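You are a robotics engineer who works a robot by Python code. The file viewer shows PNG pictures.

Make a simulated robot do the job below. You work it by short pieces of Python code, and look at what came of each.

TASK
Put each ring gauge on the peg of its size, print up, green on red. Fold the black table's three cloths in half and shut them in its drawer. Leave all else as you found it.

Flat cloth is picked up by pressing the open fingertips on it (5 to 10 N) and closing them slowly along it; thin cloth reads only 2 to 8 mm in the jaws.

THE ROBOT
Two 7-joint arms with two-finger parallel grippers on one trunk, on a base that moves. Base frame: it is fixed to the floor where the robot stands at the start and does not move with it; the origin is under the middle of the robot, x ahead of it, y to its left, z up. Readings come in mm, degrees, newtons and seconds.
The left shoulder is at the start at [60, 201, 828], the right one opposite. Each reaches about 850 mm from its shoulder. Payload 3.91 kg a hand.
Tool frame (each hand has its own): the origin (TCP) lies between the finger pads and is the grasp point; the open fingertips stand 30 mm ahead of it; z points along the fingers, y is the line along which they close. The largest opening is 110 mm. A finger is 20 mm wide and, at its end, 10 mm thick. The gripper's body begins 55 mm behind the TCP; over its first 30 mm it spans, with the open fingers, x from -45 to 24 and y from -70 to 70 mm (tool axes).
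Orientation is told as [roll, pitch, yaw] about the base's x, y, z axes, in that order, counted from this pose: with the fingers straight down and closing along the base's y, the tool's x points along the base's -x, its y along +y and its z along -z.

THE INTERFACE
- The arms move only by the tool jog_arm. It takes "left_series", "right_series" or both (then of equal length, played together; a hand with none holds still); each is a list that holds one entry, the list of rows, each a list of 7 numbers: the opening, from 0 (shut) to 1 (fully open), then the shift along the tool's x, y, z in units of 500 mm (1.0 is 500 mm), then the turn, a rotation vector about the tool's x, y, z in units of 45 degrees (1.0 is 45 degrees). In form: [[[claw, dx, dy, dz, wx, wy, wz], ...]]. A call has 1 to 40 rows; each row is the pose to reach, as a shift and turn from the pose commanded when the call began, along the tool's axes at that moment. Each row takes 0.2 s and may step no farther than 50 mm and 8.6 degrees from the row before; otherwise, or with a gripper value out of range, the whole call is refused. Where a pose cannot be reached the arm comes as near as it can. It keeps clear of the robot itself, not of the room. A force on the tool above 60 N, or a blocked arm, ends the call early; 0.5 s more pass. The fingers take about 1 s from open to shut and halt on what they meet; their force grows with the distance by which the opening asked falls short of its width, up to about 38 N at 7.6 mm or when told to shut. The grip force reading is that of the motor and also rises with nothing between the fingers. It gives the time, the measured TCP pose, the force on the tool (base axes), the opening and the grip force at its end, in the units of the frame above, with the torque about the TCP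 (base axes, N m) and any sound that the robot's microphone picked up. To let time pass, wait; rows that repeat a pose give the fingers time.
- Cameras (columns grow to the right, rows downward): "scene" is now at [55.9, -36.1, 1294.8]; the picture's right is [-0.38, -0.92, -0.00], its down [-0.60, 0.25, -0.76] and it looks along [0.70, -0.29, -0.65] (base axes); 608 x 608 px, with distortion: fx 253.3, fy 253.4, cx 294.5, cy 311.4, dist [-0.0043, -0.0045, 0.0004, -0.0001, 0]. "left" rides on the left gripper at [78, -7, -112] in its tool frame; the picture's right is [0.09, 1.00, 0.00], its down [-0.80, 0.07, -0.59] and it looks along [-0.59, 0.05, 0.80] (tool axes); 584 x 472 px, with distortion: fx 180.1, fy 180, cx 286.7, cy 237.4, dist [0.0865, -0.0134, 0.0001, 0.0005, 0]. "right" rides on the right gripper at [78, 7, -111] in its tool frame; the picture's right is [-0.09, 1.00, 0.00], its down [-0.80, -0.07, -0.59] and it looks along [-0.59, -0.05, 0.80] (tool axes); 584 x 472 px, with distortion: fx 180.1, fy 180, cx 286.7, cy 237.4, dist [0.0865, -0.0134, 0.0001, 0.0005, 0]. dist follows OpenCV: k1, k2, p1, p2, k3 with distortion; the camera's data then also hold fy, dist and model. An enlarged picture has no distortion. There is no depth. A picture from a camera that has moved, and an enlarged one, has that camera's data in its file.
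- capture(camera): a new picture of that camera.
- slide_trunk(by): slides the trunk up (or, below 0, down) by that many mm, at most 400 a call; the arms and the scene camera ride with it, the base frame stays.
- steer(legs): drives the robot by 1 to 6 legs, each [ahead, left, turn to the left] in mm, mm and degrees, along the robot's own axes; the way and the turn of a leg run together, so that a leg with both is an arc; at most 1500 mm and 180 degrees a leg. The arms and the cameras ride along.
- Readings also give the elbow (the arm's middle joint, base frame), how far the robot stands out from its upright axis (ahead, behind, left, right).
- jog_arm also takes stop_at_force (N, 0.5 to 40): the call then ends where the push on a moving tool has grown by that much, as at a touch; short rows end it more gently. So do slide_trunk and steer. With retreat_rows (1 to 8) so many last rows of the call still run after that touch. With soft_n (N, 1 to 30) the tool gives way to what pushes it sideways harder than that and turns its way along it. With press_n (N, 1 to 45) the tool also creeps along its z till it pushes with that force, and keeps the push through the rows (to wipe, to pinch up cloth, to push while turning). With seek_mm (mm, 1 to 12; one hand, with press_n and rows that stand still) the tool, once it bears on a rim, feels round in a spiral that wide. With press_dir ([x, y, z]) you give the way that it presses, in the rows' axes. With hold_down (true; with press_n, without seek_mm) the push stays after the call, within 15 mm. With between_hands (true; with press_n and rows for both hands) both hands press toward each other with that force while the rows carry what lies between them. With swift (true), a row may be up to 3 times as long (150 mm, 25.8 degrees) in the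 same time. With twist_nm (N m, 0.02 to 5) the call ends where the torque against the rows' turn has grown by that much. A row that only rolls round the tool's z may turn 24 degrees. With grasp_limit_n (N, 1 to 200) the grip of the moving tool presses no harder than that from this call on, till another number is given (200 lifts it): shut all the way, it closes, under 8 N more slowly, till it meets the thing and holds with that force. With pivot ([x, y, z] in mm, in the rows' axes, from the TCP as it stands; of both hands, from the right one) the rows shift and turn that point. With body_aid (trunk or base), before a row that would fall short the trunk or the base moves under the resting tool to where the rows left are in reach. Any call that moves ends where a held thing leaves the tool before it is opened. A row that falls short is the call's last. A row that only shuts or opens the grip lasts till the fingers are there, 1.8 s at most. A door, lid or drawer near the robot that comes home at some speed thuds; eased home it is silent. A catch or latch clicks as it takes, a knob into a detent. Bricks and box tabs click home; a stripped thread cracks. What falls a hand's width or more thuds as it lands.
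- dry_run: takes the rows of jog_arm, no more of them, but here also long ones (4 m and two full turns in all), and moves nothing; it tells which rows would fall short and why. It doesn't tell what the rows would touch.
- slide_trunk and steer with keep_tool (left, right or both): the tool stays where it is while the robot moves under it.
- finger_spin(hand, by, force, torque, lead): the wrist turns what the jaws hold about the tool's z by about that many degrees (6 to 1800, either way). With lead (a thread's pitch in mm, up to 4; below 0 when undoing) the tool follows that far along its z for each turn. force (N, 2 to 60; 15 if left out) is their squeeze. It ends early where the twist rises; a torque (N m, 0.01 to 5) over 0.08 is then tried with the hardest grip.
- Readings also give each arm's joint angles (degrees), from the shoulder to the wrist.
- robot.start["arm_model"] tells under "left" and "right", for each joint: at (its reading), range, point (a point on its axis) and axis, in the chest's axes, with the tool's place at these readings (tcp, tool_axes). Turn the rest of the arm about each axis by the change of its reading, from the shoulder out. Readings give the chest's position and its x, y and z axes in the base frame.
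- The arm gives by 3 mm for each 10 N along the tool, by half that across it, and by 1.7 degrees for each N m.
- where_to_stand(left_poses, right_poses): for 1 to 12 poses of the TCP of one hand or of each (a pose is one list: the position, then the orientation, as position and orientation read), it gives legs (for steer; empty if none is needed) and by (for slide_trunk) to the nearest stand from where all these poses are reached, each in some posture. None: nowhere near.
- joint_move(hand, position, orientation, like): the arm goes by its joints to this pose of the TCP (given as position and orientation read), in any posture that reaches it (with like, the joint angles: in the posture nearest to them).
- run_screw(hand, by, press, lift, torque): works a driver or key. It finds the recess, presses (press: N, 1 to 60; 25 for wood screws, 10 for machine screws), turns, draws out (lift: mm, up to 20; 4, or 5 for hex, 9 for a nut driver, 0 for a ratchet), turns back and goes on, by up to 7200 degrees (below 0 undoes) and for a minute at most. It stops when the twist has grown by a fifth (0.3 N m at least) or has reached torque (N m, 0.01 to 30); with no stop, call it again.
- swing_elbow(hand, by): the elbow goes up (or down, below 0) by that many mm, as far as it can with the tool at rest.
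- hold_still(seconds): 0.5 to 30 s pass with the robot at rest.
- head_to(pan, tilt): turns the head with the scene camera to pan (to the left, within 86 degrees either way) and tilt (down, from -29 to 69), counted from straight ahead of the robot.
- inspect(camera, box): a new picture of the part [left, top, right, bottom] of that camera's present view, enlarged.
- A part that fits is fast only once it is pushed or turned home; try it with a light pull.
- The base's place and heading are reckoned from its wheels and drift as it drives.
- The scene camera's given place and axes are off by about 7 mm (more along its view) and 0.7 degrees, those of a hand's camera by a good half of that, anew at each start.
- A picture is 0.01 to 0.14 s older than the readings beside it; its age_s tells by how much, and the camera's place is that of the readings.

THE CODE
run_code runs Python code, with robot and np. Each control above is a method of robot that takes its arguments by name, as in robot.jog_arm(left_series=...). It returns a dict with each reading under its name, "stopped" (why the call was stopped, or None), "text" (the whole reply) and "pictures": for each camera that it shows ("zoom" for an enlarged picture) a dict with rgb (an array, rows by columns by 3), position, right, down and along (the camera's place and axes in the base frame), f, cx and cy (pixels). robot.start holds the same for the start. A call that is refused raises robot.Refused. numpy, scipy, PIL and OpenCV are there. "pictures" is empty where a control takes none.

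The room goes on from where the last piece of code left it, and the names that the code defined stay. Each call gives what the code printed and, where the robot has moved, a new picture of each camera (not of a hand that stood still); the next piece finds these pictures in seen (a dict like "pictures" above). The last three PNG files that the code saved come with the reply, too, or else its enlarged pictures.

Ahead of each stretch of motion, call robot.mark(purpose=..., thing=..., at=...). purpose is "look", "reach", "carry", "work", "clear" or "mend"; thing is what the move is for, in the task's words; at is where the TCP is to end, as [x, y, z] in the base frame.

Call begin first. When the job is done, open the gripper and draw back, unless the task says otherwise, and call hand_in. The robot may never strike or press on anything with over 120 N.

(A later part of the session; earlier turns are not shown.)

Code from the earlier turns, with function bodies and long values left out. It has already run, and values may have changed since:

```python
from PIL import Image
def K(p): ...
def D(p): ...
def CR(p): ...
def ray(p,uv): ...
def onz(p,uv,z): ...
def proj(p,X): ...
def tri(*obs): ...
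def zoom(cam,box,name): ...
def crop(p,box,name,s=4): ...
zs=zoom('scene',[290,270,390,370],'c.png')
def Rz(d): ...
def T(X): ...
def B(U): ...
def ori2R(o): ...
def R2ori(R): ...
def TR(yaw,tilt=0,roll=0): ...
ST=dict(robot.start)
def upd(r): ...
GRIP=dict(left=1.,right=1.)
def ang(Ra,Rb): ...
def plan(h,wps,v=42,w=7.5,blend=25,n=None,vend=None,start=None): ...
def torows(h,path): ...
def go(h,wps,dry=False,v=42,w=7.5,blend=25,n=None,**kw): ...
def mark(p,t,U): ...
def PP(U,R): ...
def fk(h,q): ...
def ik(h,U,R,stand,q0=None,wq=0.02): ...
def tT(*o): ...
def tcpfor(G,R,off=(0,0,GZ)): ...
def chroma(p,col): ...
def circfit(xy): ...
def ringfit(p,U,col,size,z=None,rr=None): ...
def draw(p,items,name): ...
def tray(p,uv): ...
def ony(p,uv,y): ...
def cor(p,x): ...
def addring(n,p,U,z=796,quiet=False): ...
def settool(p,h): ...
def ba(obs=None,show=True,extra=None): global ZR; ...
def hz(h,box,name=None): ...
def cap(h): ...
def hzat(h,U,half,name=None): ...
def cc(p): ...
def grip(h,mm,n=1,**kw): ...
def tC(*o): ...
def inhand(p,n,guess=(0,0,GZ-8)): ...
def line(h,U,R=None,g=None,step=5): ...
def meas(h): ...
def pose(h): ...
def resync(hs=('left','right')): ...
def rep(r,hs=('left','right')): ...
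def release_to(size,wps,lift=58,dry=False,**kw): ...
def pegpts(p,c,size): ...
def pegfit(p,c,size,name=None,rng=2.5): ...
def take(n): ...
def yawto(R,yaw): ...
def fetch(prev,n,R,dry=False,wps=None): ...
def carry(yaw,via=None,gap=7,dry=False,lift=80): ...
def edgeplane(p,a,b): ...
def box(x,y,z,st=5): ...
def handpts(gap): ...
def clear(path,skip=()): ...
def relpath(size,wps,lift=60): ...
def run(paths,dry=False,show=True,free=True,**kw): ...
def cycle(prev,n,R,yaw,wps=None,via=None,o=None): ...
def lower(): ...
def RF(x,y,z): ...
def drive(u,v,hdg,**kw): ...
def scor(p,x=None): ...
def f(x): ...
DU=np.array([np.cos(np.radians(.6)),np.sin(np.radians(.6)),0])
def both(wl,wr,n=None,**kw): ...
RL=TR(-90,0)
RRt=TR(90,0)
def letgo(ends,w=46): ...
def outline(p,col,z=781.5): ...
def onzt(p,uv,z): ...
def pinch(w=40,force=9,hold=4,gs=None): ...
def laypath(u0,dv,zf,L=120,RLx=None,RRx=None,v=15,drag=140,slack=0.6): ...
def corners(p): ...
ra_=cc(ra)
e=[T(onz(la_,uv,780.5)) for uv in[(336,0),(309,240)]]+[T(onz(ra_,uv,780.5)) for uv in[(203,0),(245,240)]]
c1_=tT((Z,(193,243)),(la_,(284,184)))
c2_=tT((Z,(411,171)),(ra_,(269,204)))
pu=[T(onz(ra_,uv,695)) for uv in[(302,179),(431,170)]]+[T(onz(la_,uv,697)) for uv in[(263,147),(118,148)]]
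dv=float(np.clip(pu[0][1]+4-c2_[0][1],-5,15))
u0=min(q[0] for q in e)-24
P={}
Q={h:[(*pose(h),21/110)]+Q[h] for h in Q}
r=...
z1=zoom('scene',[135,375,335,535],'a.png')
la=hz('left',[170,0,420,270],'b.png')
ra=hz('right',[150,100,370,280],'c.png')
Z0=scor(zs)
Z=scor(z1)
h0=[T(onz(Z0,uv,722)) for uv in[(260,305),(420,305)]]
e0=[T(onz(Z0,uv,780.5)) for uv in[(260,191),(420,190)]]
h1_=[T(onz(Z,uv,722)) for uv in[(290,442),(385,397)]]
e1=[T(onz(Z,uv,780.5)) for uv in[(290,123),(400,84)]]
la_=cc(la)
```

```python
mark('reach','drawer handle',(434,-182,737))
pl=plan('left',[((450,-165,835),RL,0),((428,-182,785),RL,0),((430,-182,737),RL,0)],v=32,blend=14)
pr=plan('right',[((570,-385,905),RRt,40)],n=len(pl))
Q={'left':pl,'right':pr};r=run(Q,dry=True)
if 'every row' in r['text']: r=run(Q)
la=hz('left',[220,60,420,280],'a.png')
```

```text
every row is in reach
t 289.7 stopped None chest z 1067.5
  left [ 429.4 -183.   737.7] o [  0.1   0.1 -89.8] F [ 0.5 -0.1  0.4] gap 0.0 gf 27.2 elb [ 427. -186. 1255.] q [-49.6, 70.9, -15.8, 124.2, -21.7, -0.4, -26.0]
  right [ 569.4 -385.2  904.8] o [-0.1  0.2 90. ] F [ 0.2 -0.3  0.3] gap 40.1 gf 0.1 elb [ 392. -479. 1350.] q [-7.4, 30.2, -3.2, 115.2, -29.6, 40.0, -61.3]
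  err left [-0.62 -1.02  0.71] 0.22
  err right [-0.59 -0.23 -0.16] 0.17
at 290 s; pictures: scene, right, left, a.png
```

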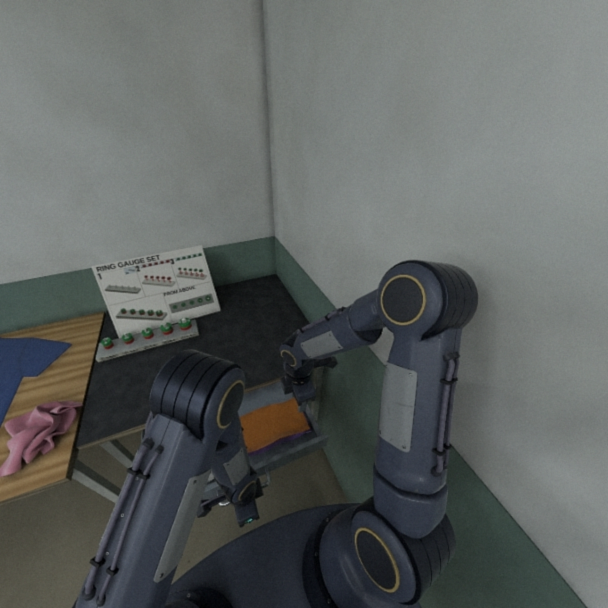

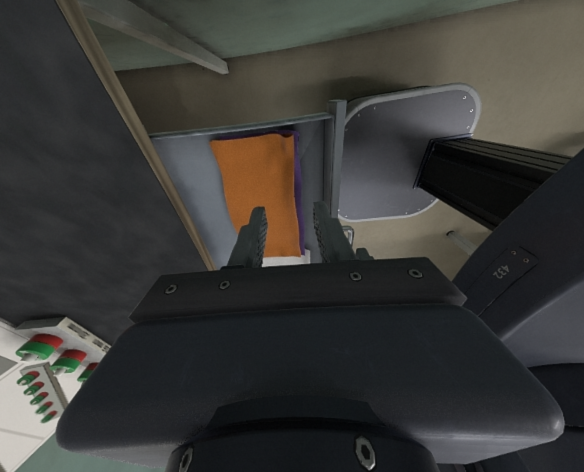

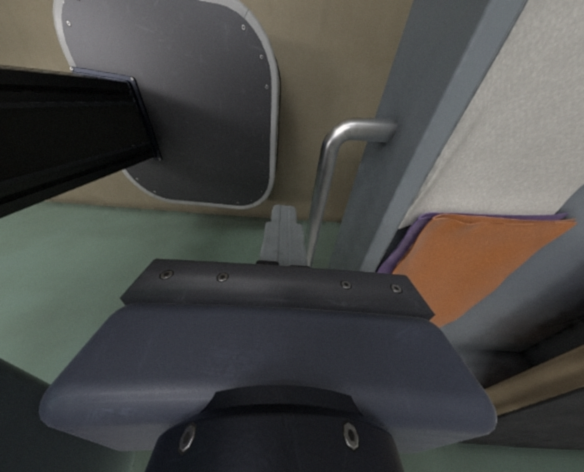

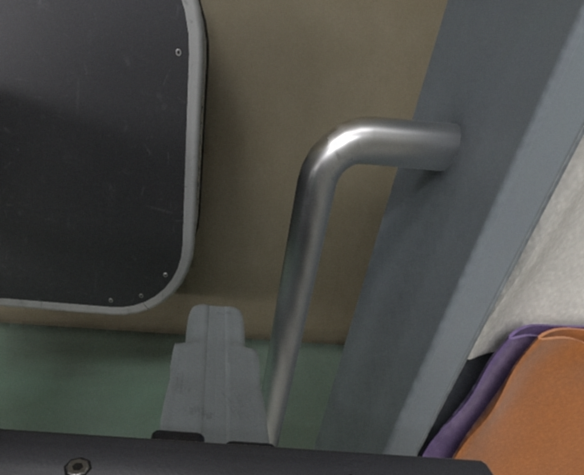

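```python
mark('work','drawer',(692,-180,737))
U=T(pose('left')[0]);E=U+DU*(657-U[0]);E[2]=737
p0=pose('left')[0];ts=np.cumsum([.4,.4,.6,.8]+[1]*12+[.7,.4]);ts/=ts[-1]
Q={'left':[(p0+(B(E)-p0)*t,RL,0.) for t in ts]};r=run(Q,dry=True)
if 'every row' in r['text']:
    r=run(Q,free=False)
    la=hz('left',[220,60,420,280],'a.png')
    if not r['stopped'] and abs(T(ST['left_contact_force'])[0])<14:
        r=run({'left':line('left',E+DU*46,step=2.5)},stop_at_force=24,free=False);print(r['text'])
        la=hz('left',[220,60,420,280],'b.png')
```

```text
every row is in reach
t 293.8 stopped None chest z 1067.4
  left [ 656.1 -178.8  737. ] o [ -0.2  -0.  -89.8] F [-2.3  1.6  2.1] gap 0.0 gf 27.6 elb [ 522.  -66. 1202.] q [-20.4, 72.4, -5.4, 83.0, -25.2, 34.1, -49.5]
  err left [-0.91  1.29 -0.01] 0.31
t 297.8 stopped None chest z 1067.5
  left [ 692.6 -178.8  736.5] o [ -1.5   0.2 -89.5] F [-22.2   2.1   8.6] gap 0.0 gf 26.8 elb [ 532.  -59. 1178.] q [-17.2, 76.0, -3.1, 72.0, -24.1, 42.2, -53.9]
  > heard: thud
  err left [-10.34   0.81  -0.48] 1.57
time_s: 297.8
left_position: [570.5, -429.0, 736.5]
left_orientation: [-1.7, 0.2, -111.9]
left_contact_force: [-19.7, 10.4, 8.6]
left_moment: [0.29, 0.37, 0.22]
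left_finger_gap: 0.0
left_grip_force: 26.8
left_joint angles: [-17.2, 76.0, -3.1, 72.0, -24.1, 42.2, -53.9]
left_elbow: [470.0, -257.0, 1178.0]
right_position: [380.4, -571.3, 905.1]
right_orientation: [-0.1, 0.1, 67.7]
right_contact_force: [0.2, -0.5, 0.1]
right_moment: [0.08, 0.0, 0.0]
right_finger_gap: 40.1
right_grip_force: 0.2
right_joint angles: [-7.3, 30.4, -3.1, 115.0, -29.6, 40.0, -61.4]
right_elbow: [180.0, -592.0, 1349.0]
left joints allow a turn about the tool's z of: [140.0, -270.0]
trunk travel left (down, up): [-512.0, 78.0]
robot x, y, heading: [71.1, -244.2, -22.3]
stands out: [590.0, 290.0, 290.0, 340.0]
chest position: [72.7, -245.9, 1067.5]
chest axes: [[0.9271, -0.3747, -0.0002], [0.3747, 0.9271, 0.0004], [0.0001, -0.0005, 1.0]]
head pan, tilt: [-22.5, 40.2]
heard: thud
stops so far: 1
at 298 s; pictures: scene, left, a.png, b.png
```

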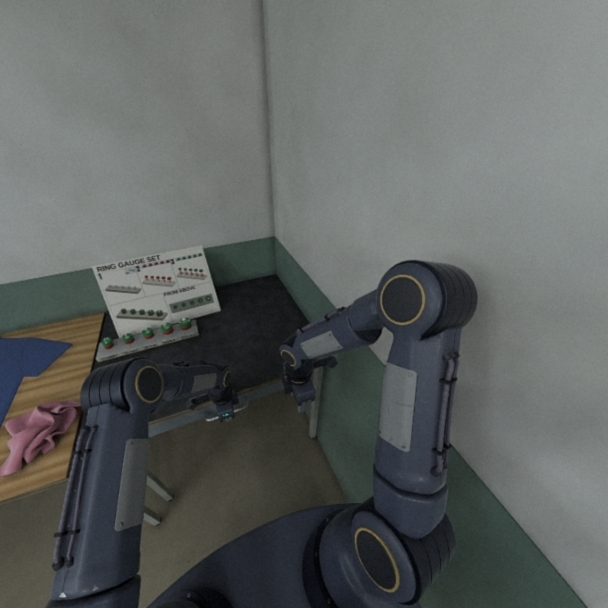

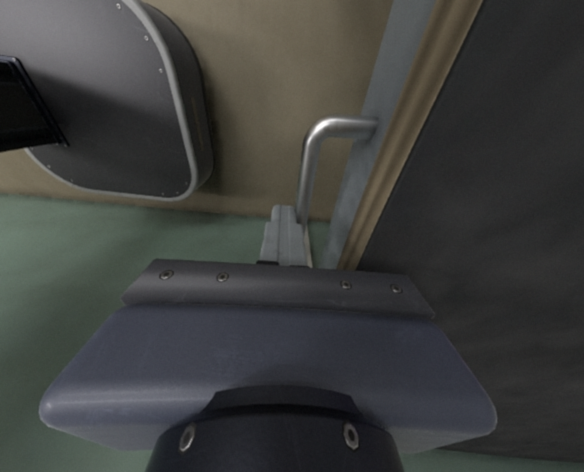

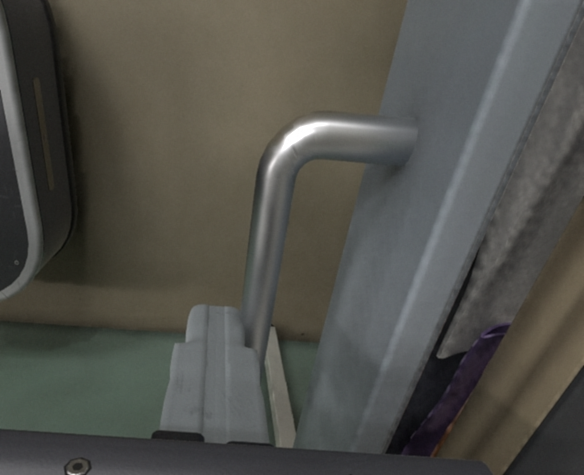

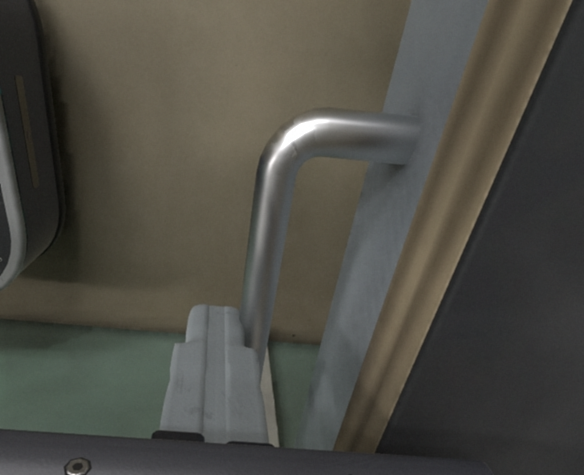

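```python
mark('clear','drawer',(660,-180,760))
U=T(pose('left')[0]);print(U)
p0=pose('left')[0];E=np.array([668,U[1],738.])
r=run({'left':[(p0+(B(E)-p0)*t,RL,0.) for t in(.1,.2,.32,.45,.6,.8,1)]})
la=hz('left',[220,60,420,280],'b.png');z1=zoom('scene',[125,345,335,455],'a.png')
la_=cc(la);print([T(onz(la_,uv,780.5)) for uv in[(520,120),(380,400)]])
```

```text
[ 702.99 -179.65  737.  ]
t 299.7 stopped None chest z 1067.4
  left [ 667.8 -179.5  737.9] o [  0.   -0.2 -89.8] F [ 0.6 -0.5  0.3] gap 0.0 gf 27.3 elb [ 525.  -63. 1198.] q [-19.6, 73.0, -4.7, 80.5, -25.3, 35.6, -50.4]
  err left [-0.21  0.18 -0.14] 0.27
[array([ 705.89, -100.34,  780.5 ]), array([ 702.7 , -152.43,  780.5 ])]
at 300 s; pictures: scene, left, b.png, a.png
```

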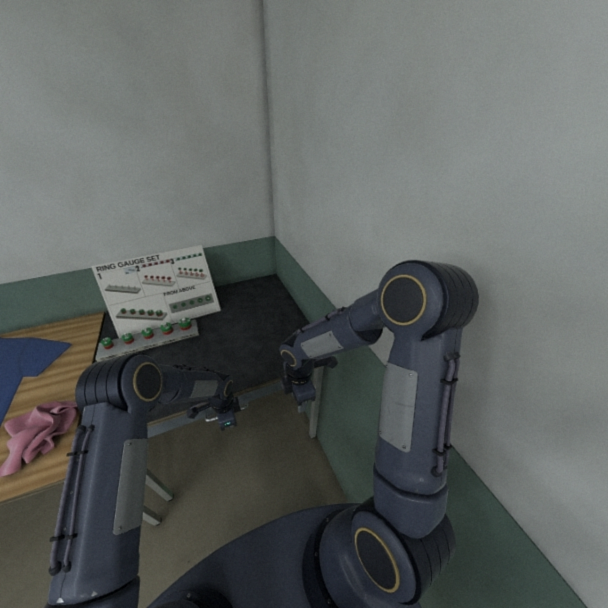

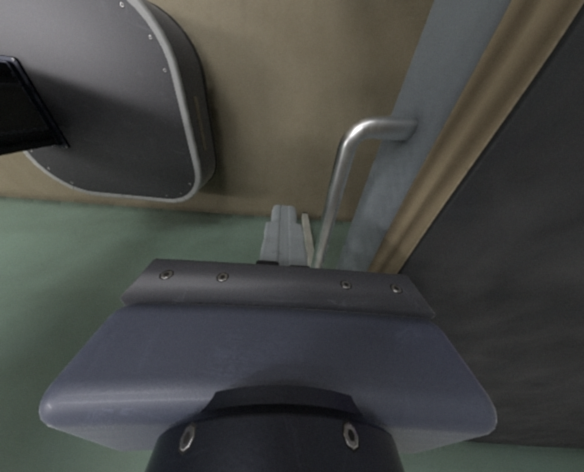

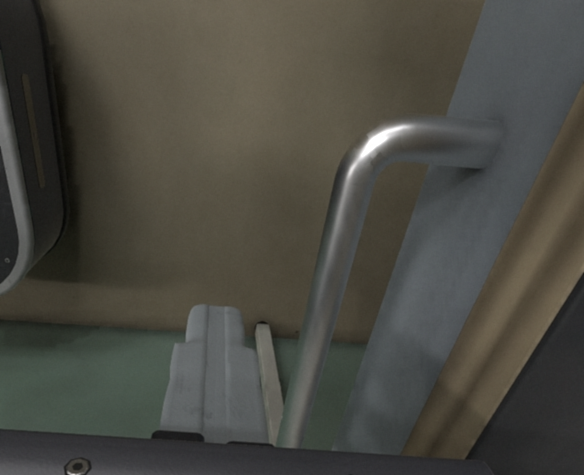

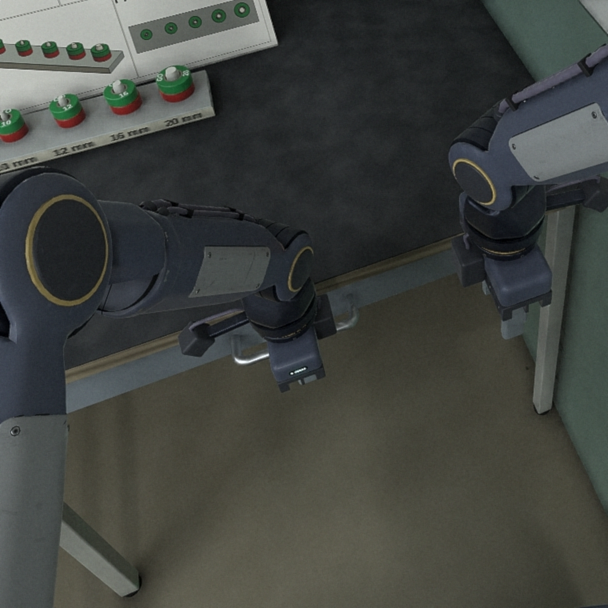

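```python
print('bar',[T(onz(la_,uv,720)) for uv in[(340,230),(305,390)]],'edge',[T(onz(la_,uv,780.5)) for uv in[(583,285),(470,458)]])
mark('clear','drawer',(560,-40,905))
U=T(pose('left')[0])
Q=both([(U+[-40,5,40],RL,10),((560,-30,905),RL,110)],[((560,-380,905),RRt,110)],v=35,blend=15)
r=run(Q,dry=True)
if 'every row' in r['text']: r=run(Q)
r=upd(robot.hold_still(seconds=1.0));rep(r)
z1=zoom('scene',[125,345,335,455],'a.png');z5=zoom('scene',[85,300,225,380],'b.png');la=hz('left',[230,40,480,270],'c.png')
```

```text
bar [array([ 703.12, -134.22,  720.  ]), array([ 705.77, -197.24,  720.  ])] edge [array([ 730.14, -123.14,  780.5 ]), array([ 730.41, -168.23,  780.5 ])]
every row is in reach
t 302.0 stopped None chest z 1067.4
  left [560.7 -29.7 904.5] o [ -0.3  -0.1 -90.1] F [ 0.4 -0.5  0.6] gap 109.4 gf 0.0 elb [ 388.   68. 1353.] q [-12.6, 30.9, -5.7, 116.4, -27.3, 39.2, -60.5]
  right [ 560.5 -379.2  905. ] o [ 0.1  0.1 90. ] F [ 0.3 -0.7  0.1] gap 110.0 gf 0.0 elb [ 388. -477. 1352.] q [-8.3, 29.6, -3.2, 116.9, -29.8, 39.4, -59.9]
  err left [ 0.71  0.31 -0.5 ] 0.31
  err right [ 0.5   0.82 -0.01] 0.13
t 303.0 stopped None chest z 1067.4
  left [558.7 -29.8 905. ] o [ -0.4   0.  -90.1] F [ 0.6 -0.5  0.2] gap 109.4 gf 0.1 elb [ 387.   68. 1353.] q [-12.7, 30.8, -5.7, 116.4, -27.3, 39.3, -60.5]
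  right [ 561.2 -377.7  905.1] o [ 0.   0.  90.1] F [ 0.2 -0.9  0. ] gap 110.0 gf 0.0 elb [ 388. -477. 1352.] q [-8.3, 29.6, -3.2, 116.9, -29.8, 39.4, -59.9]
at 303 s; pictures: scene, right, left, a.png, b.png, c.png
```

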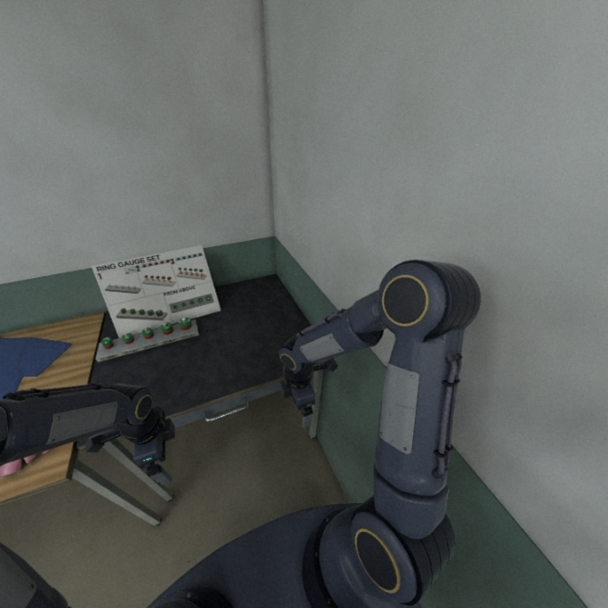

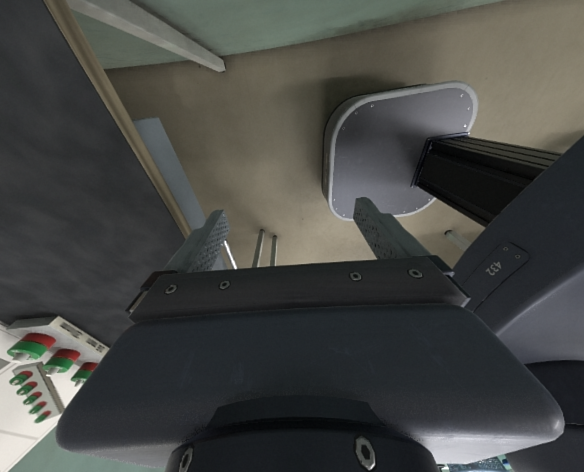

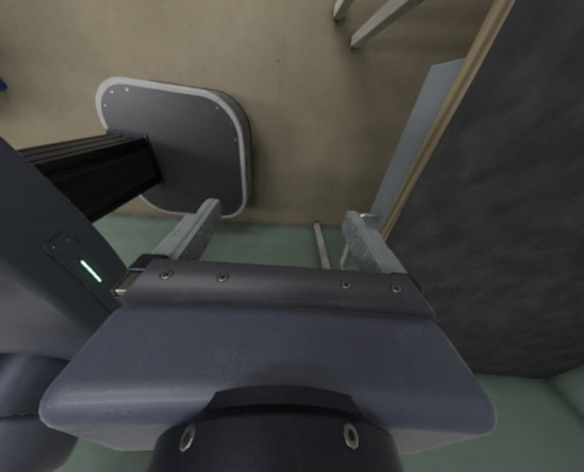

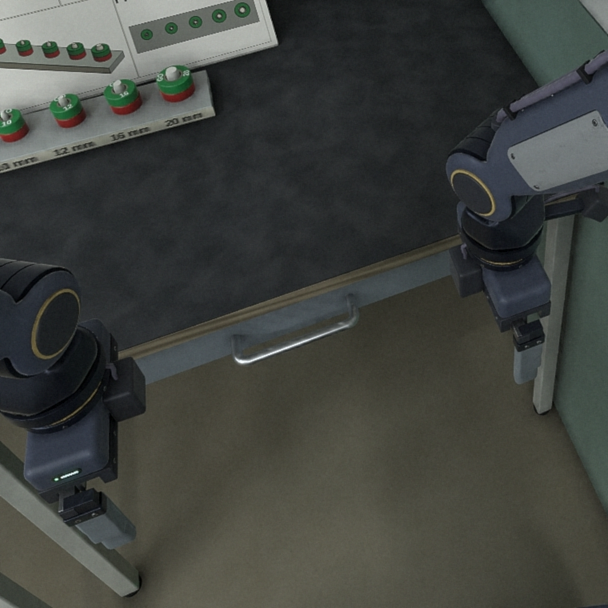

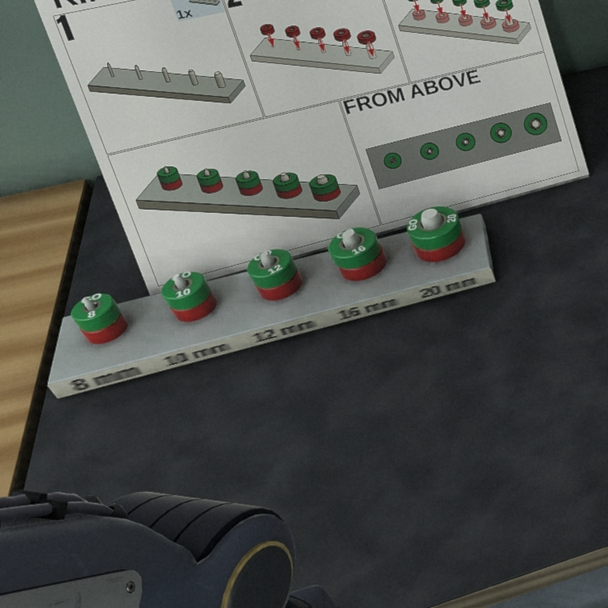

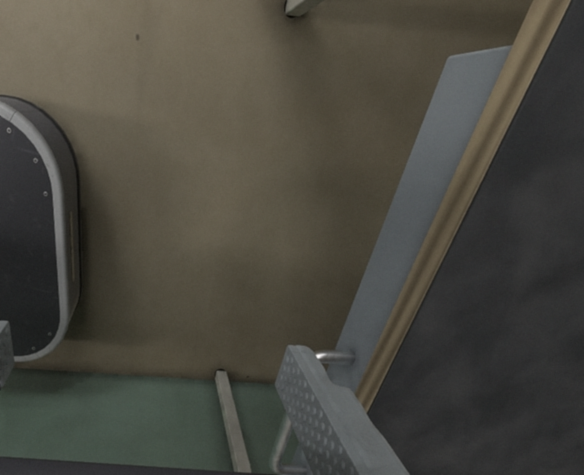

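Request:
hand_in()

```text
Handed in.
```

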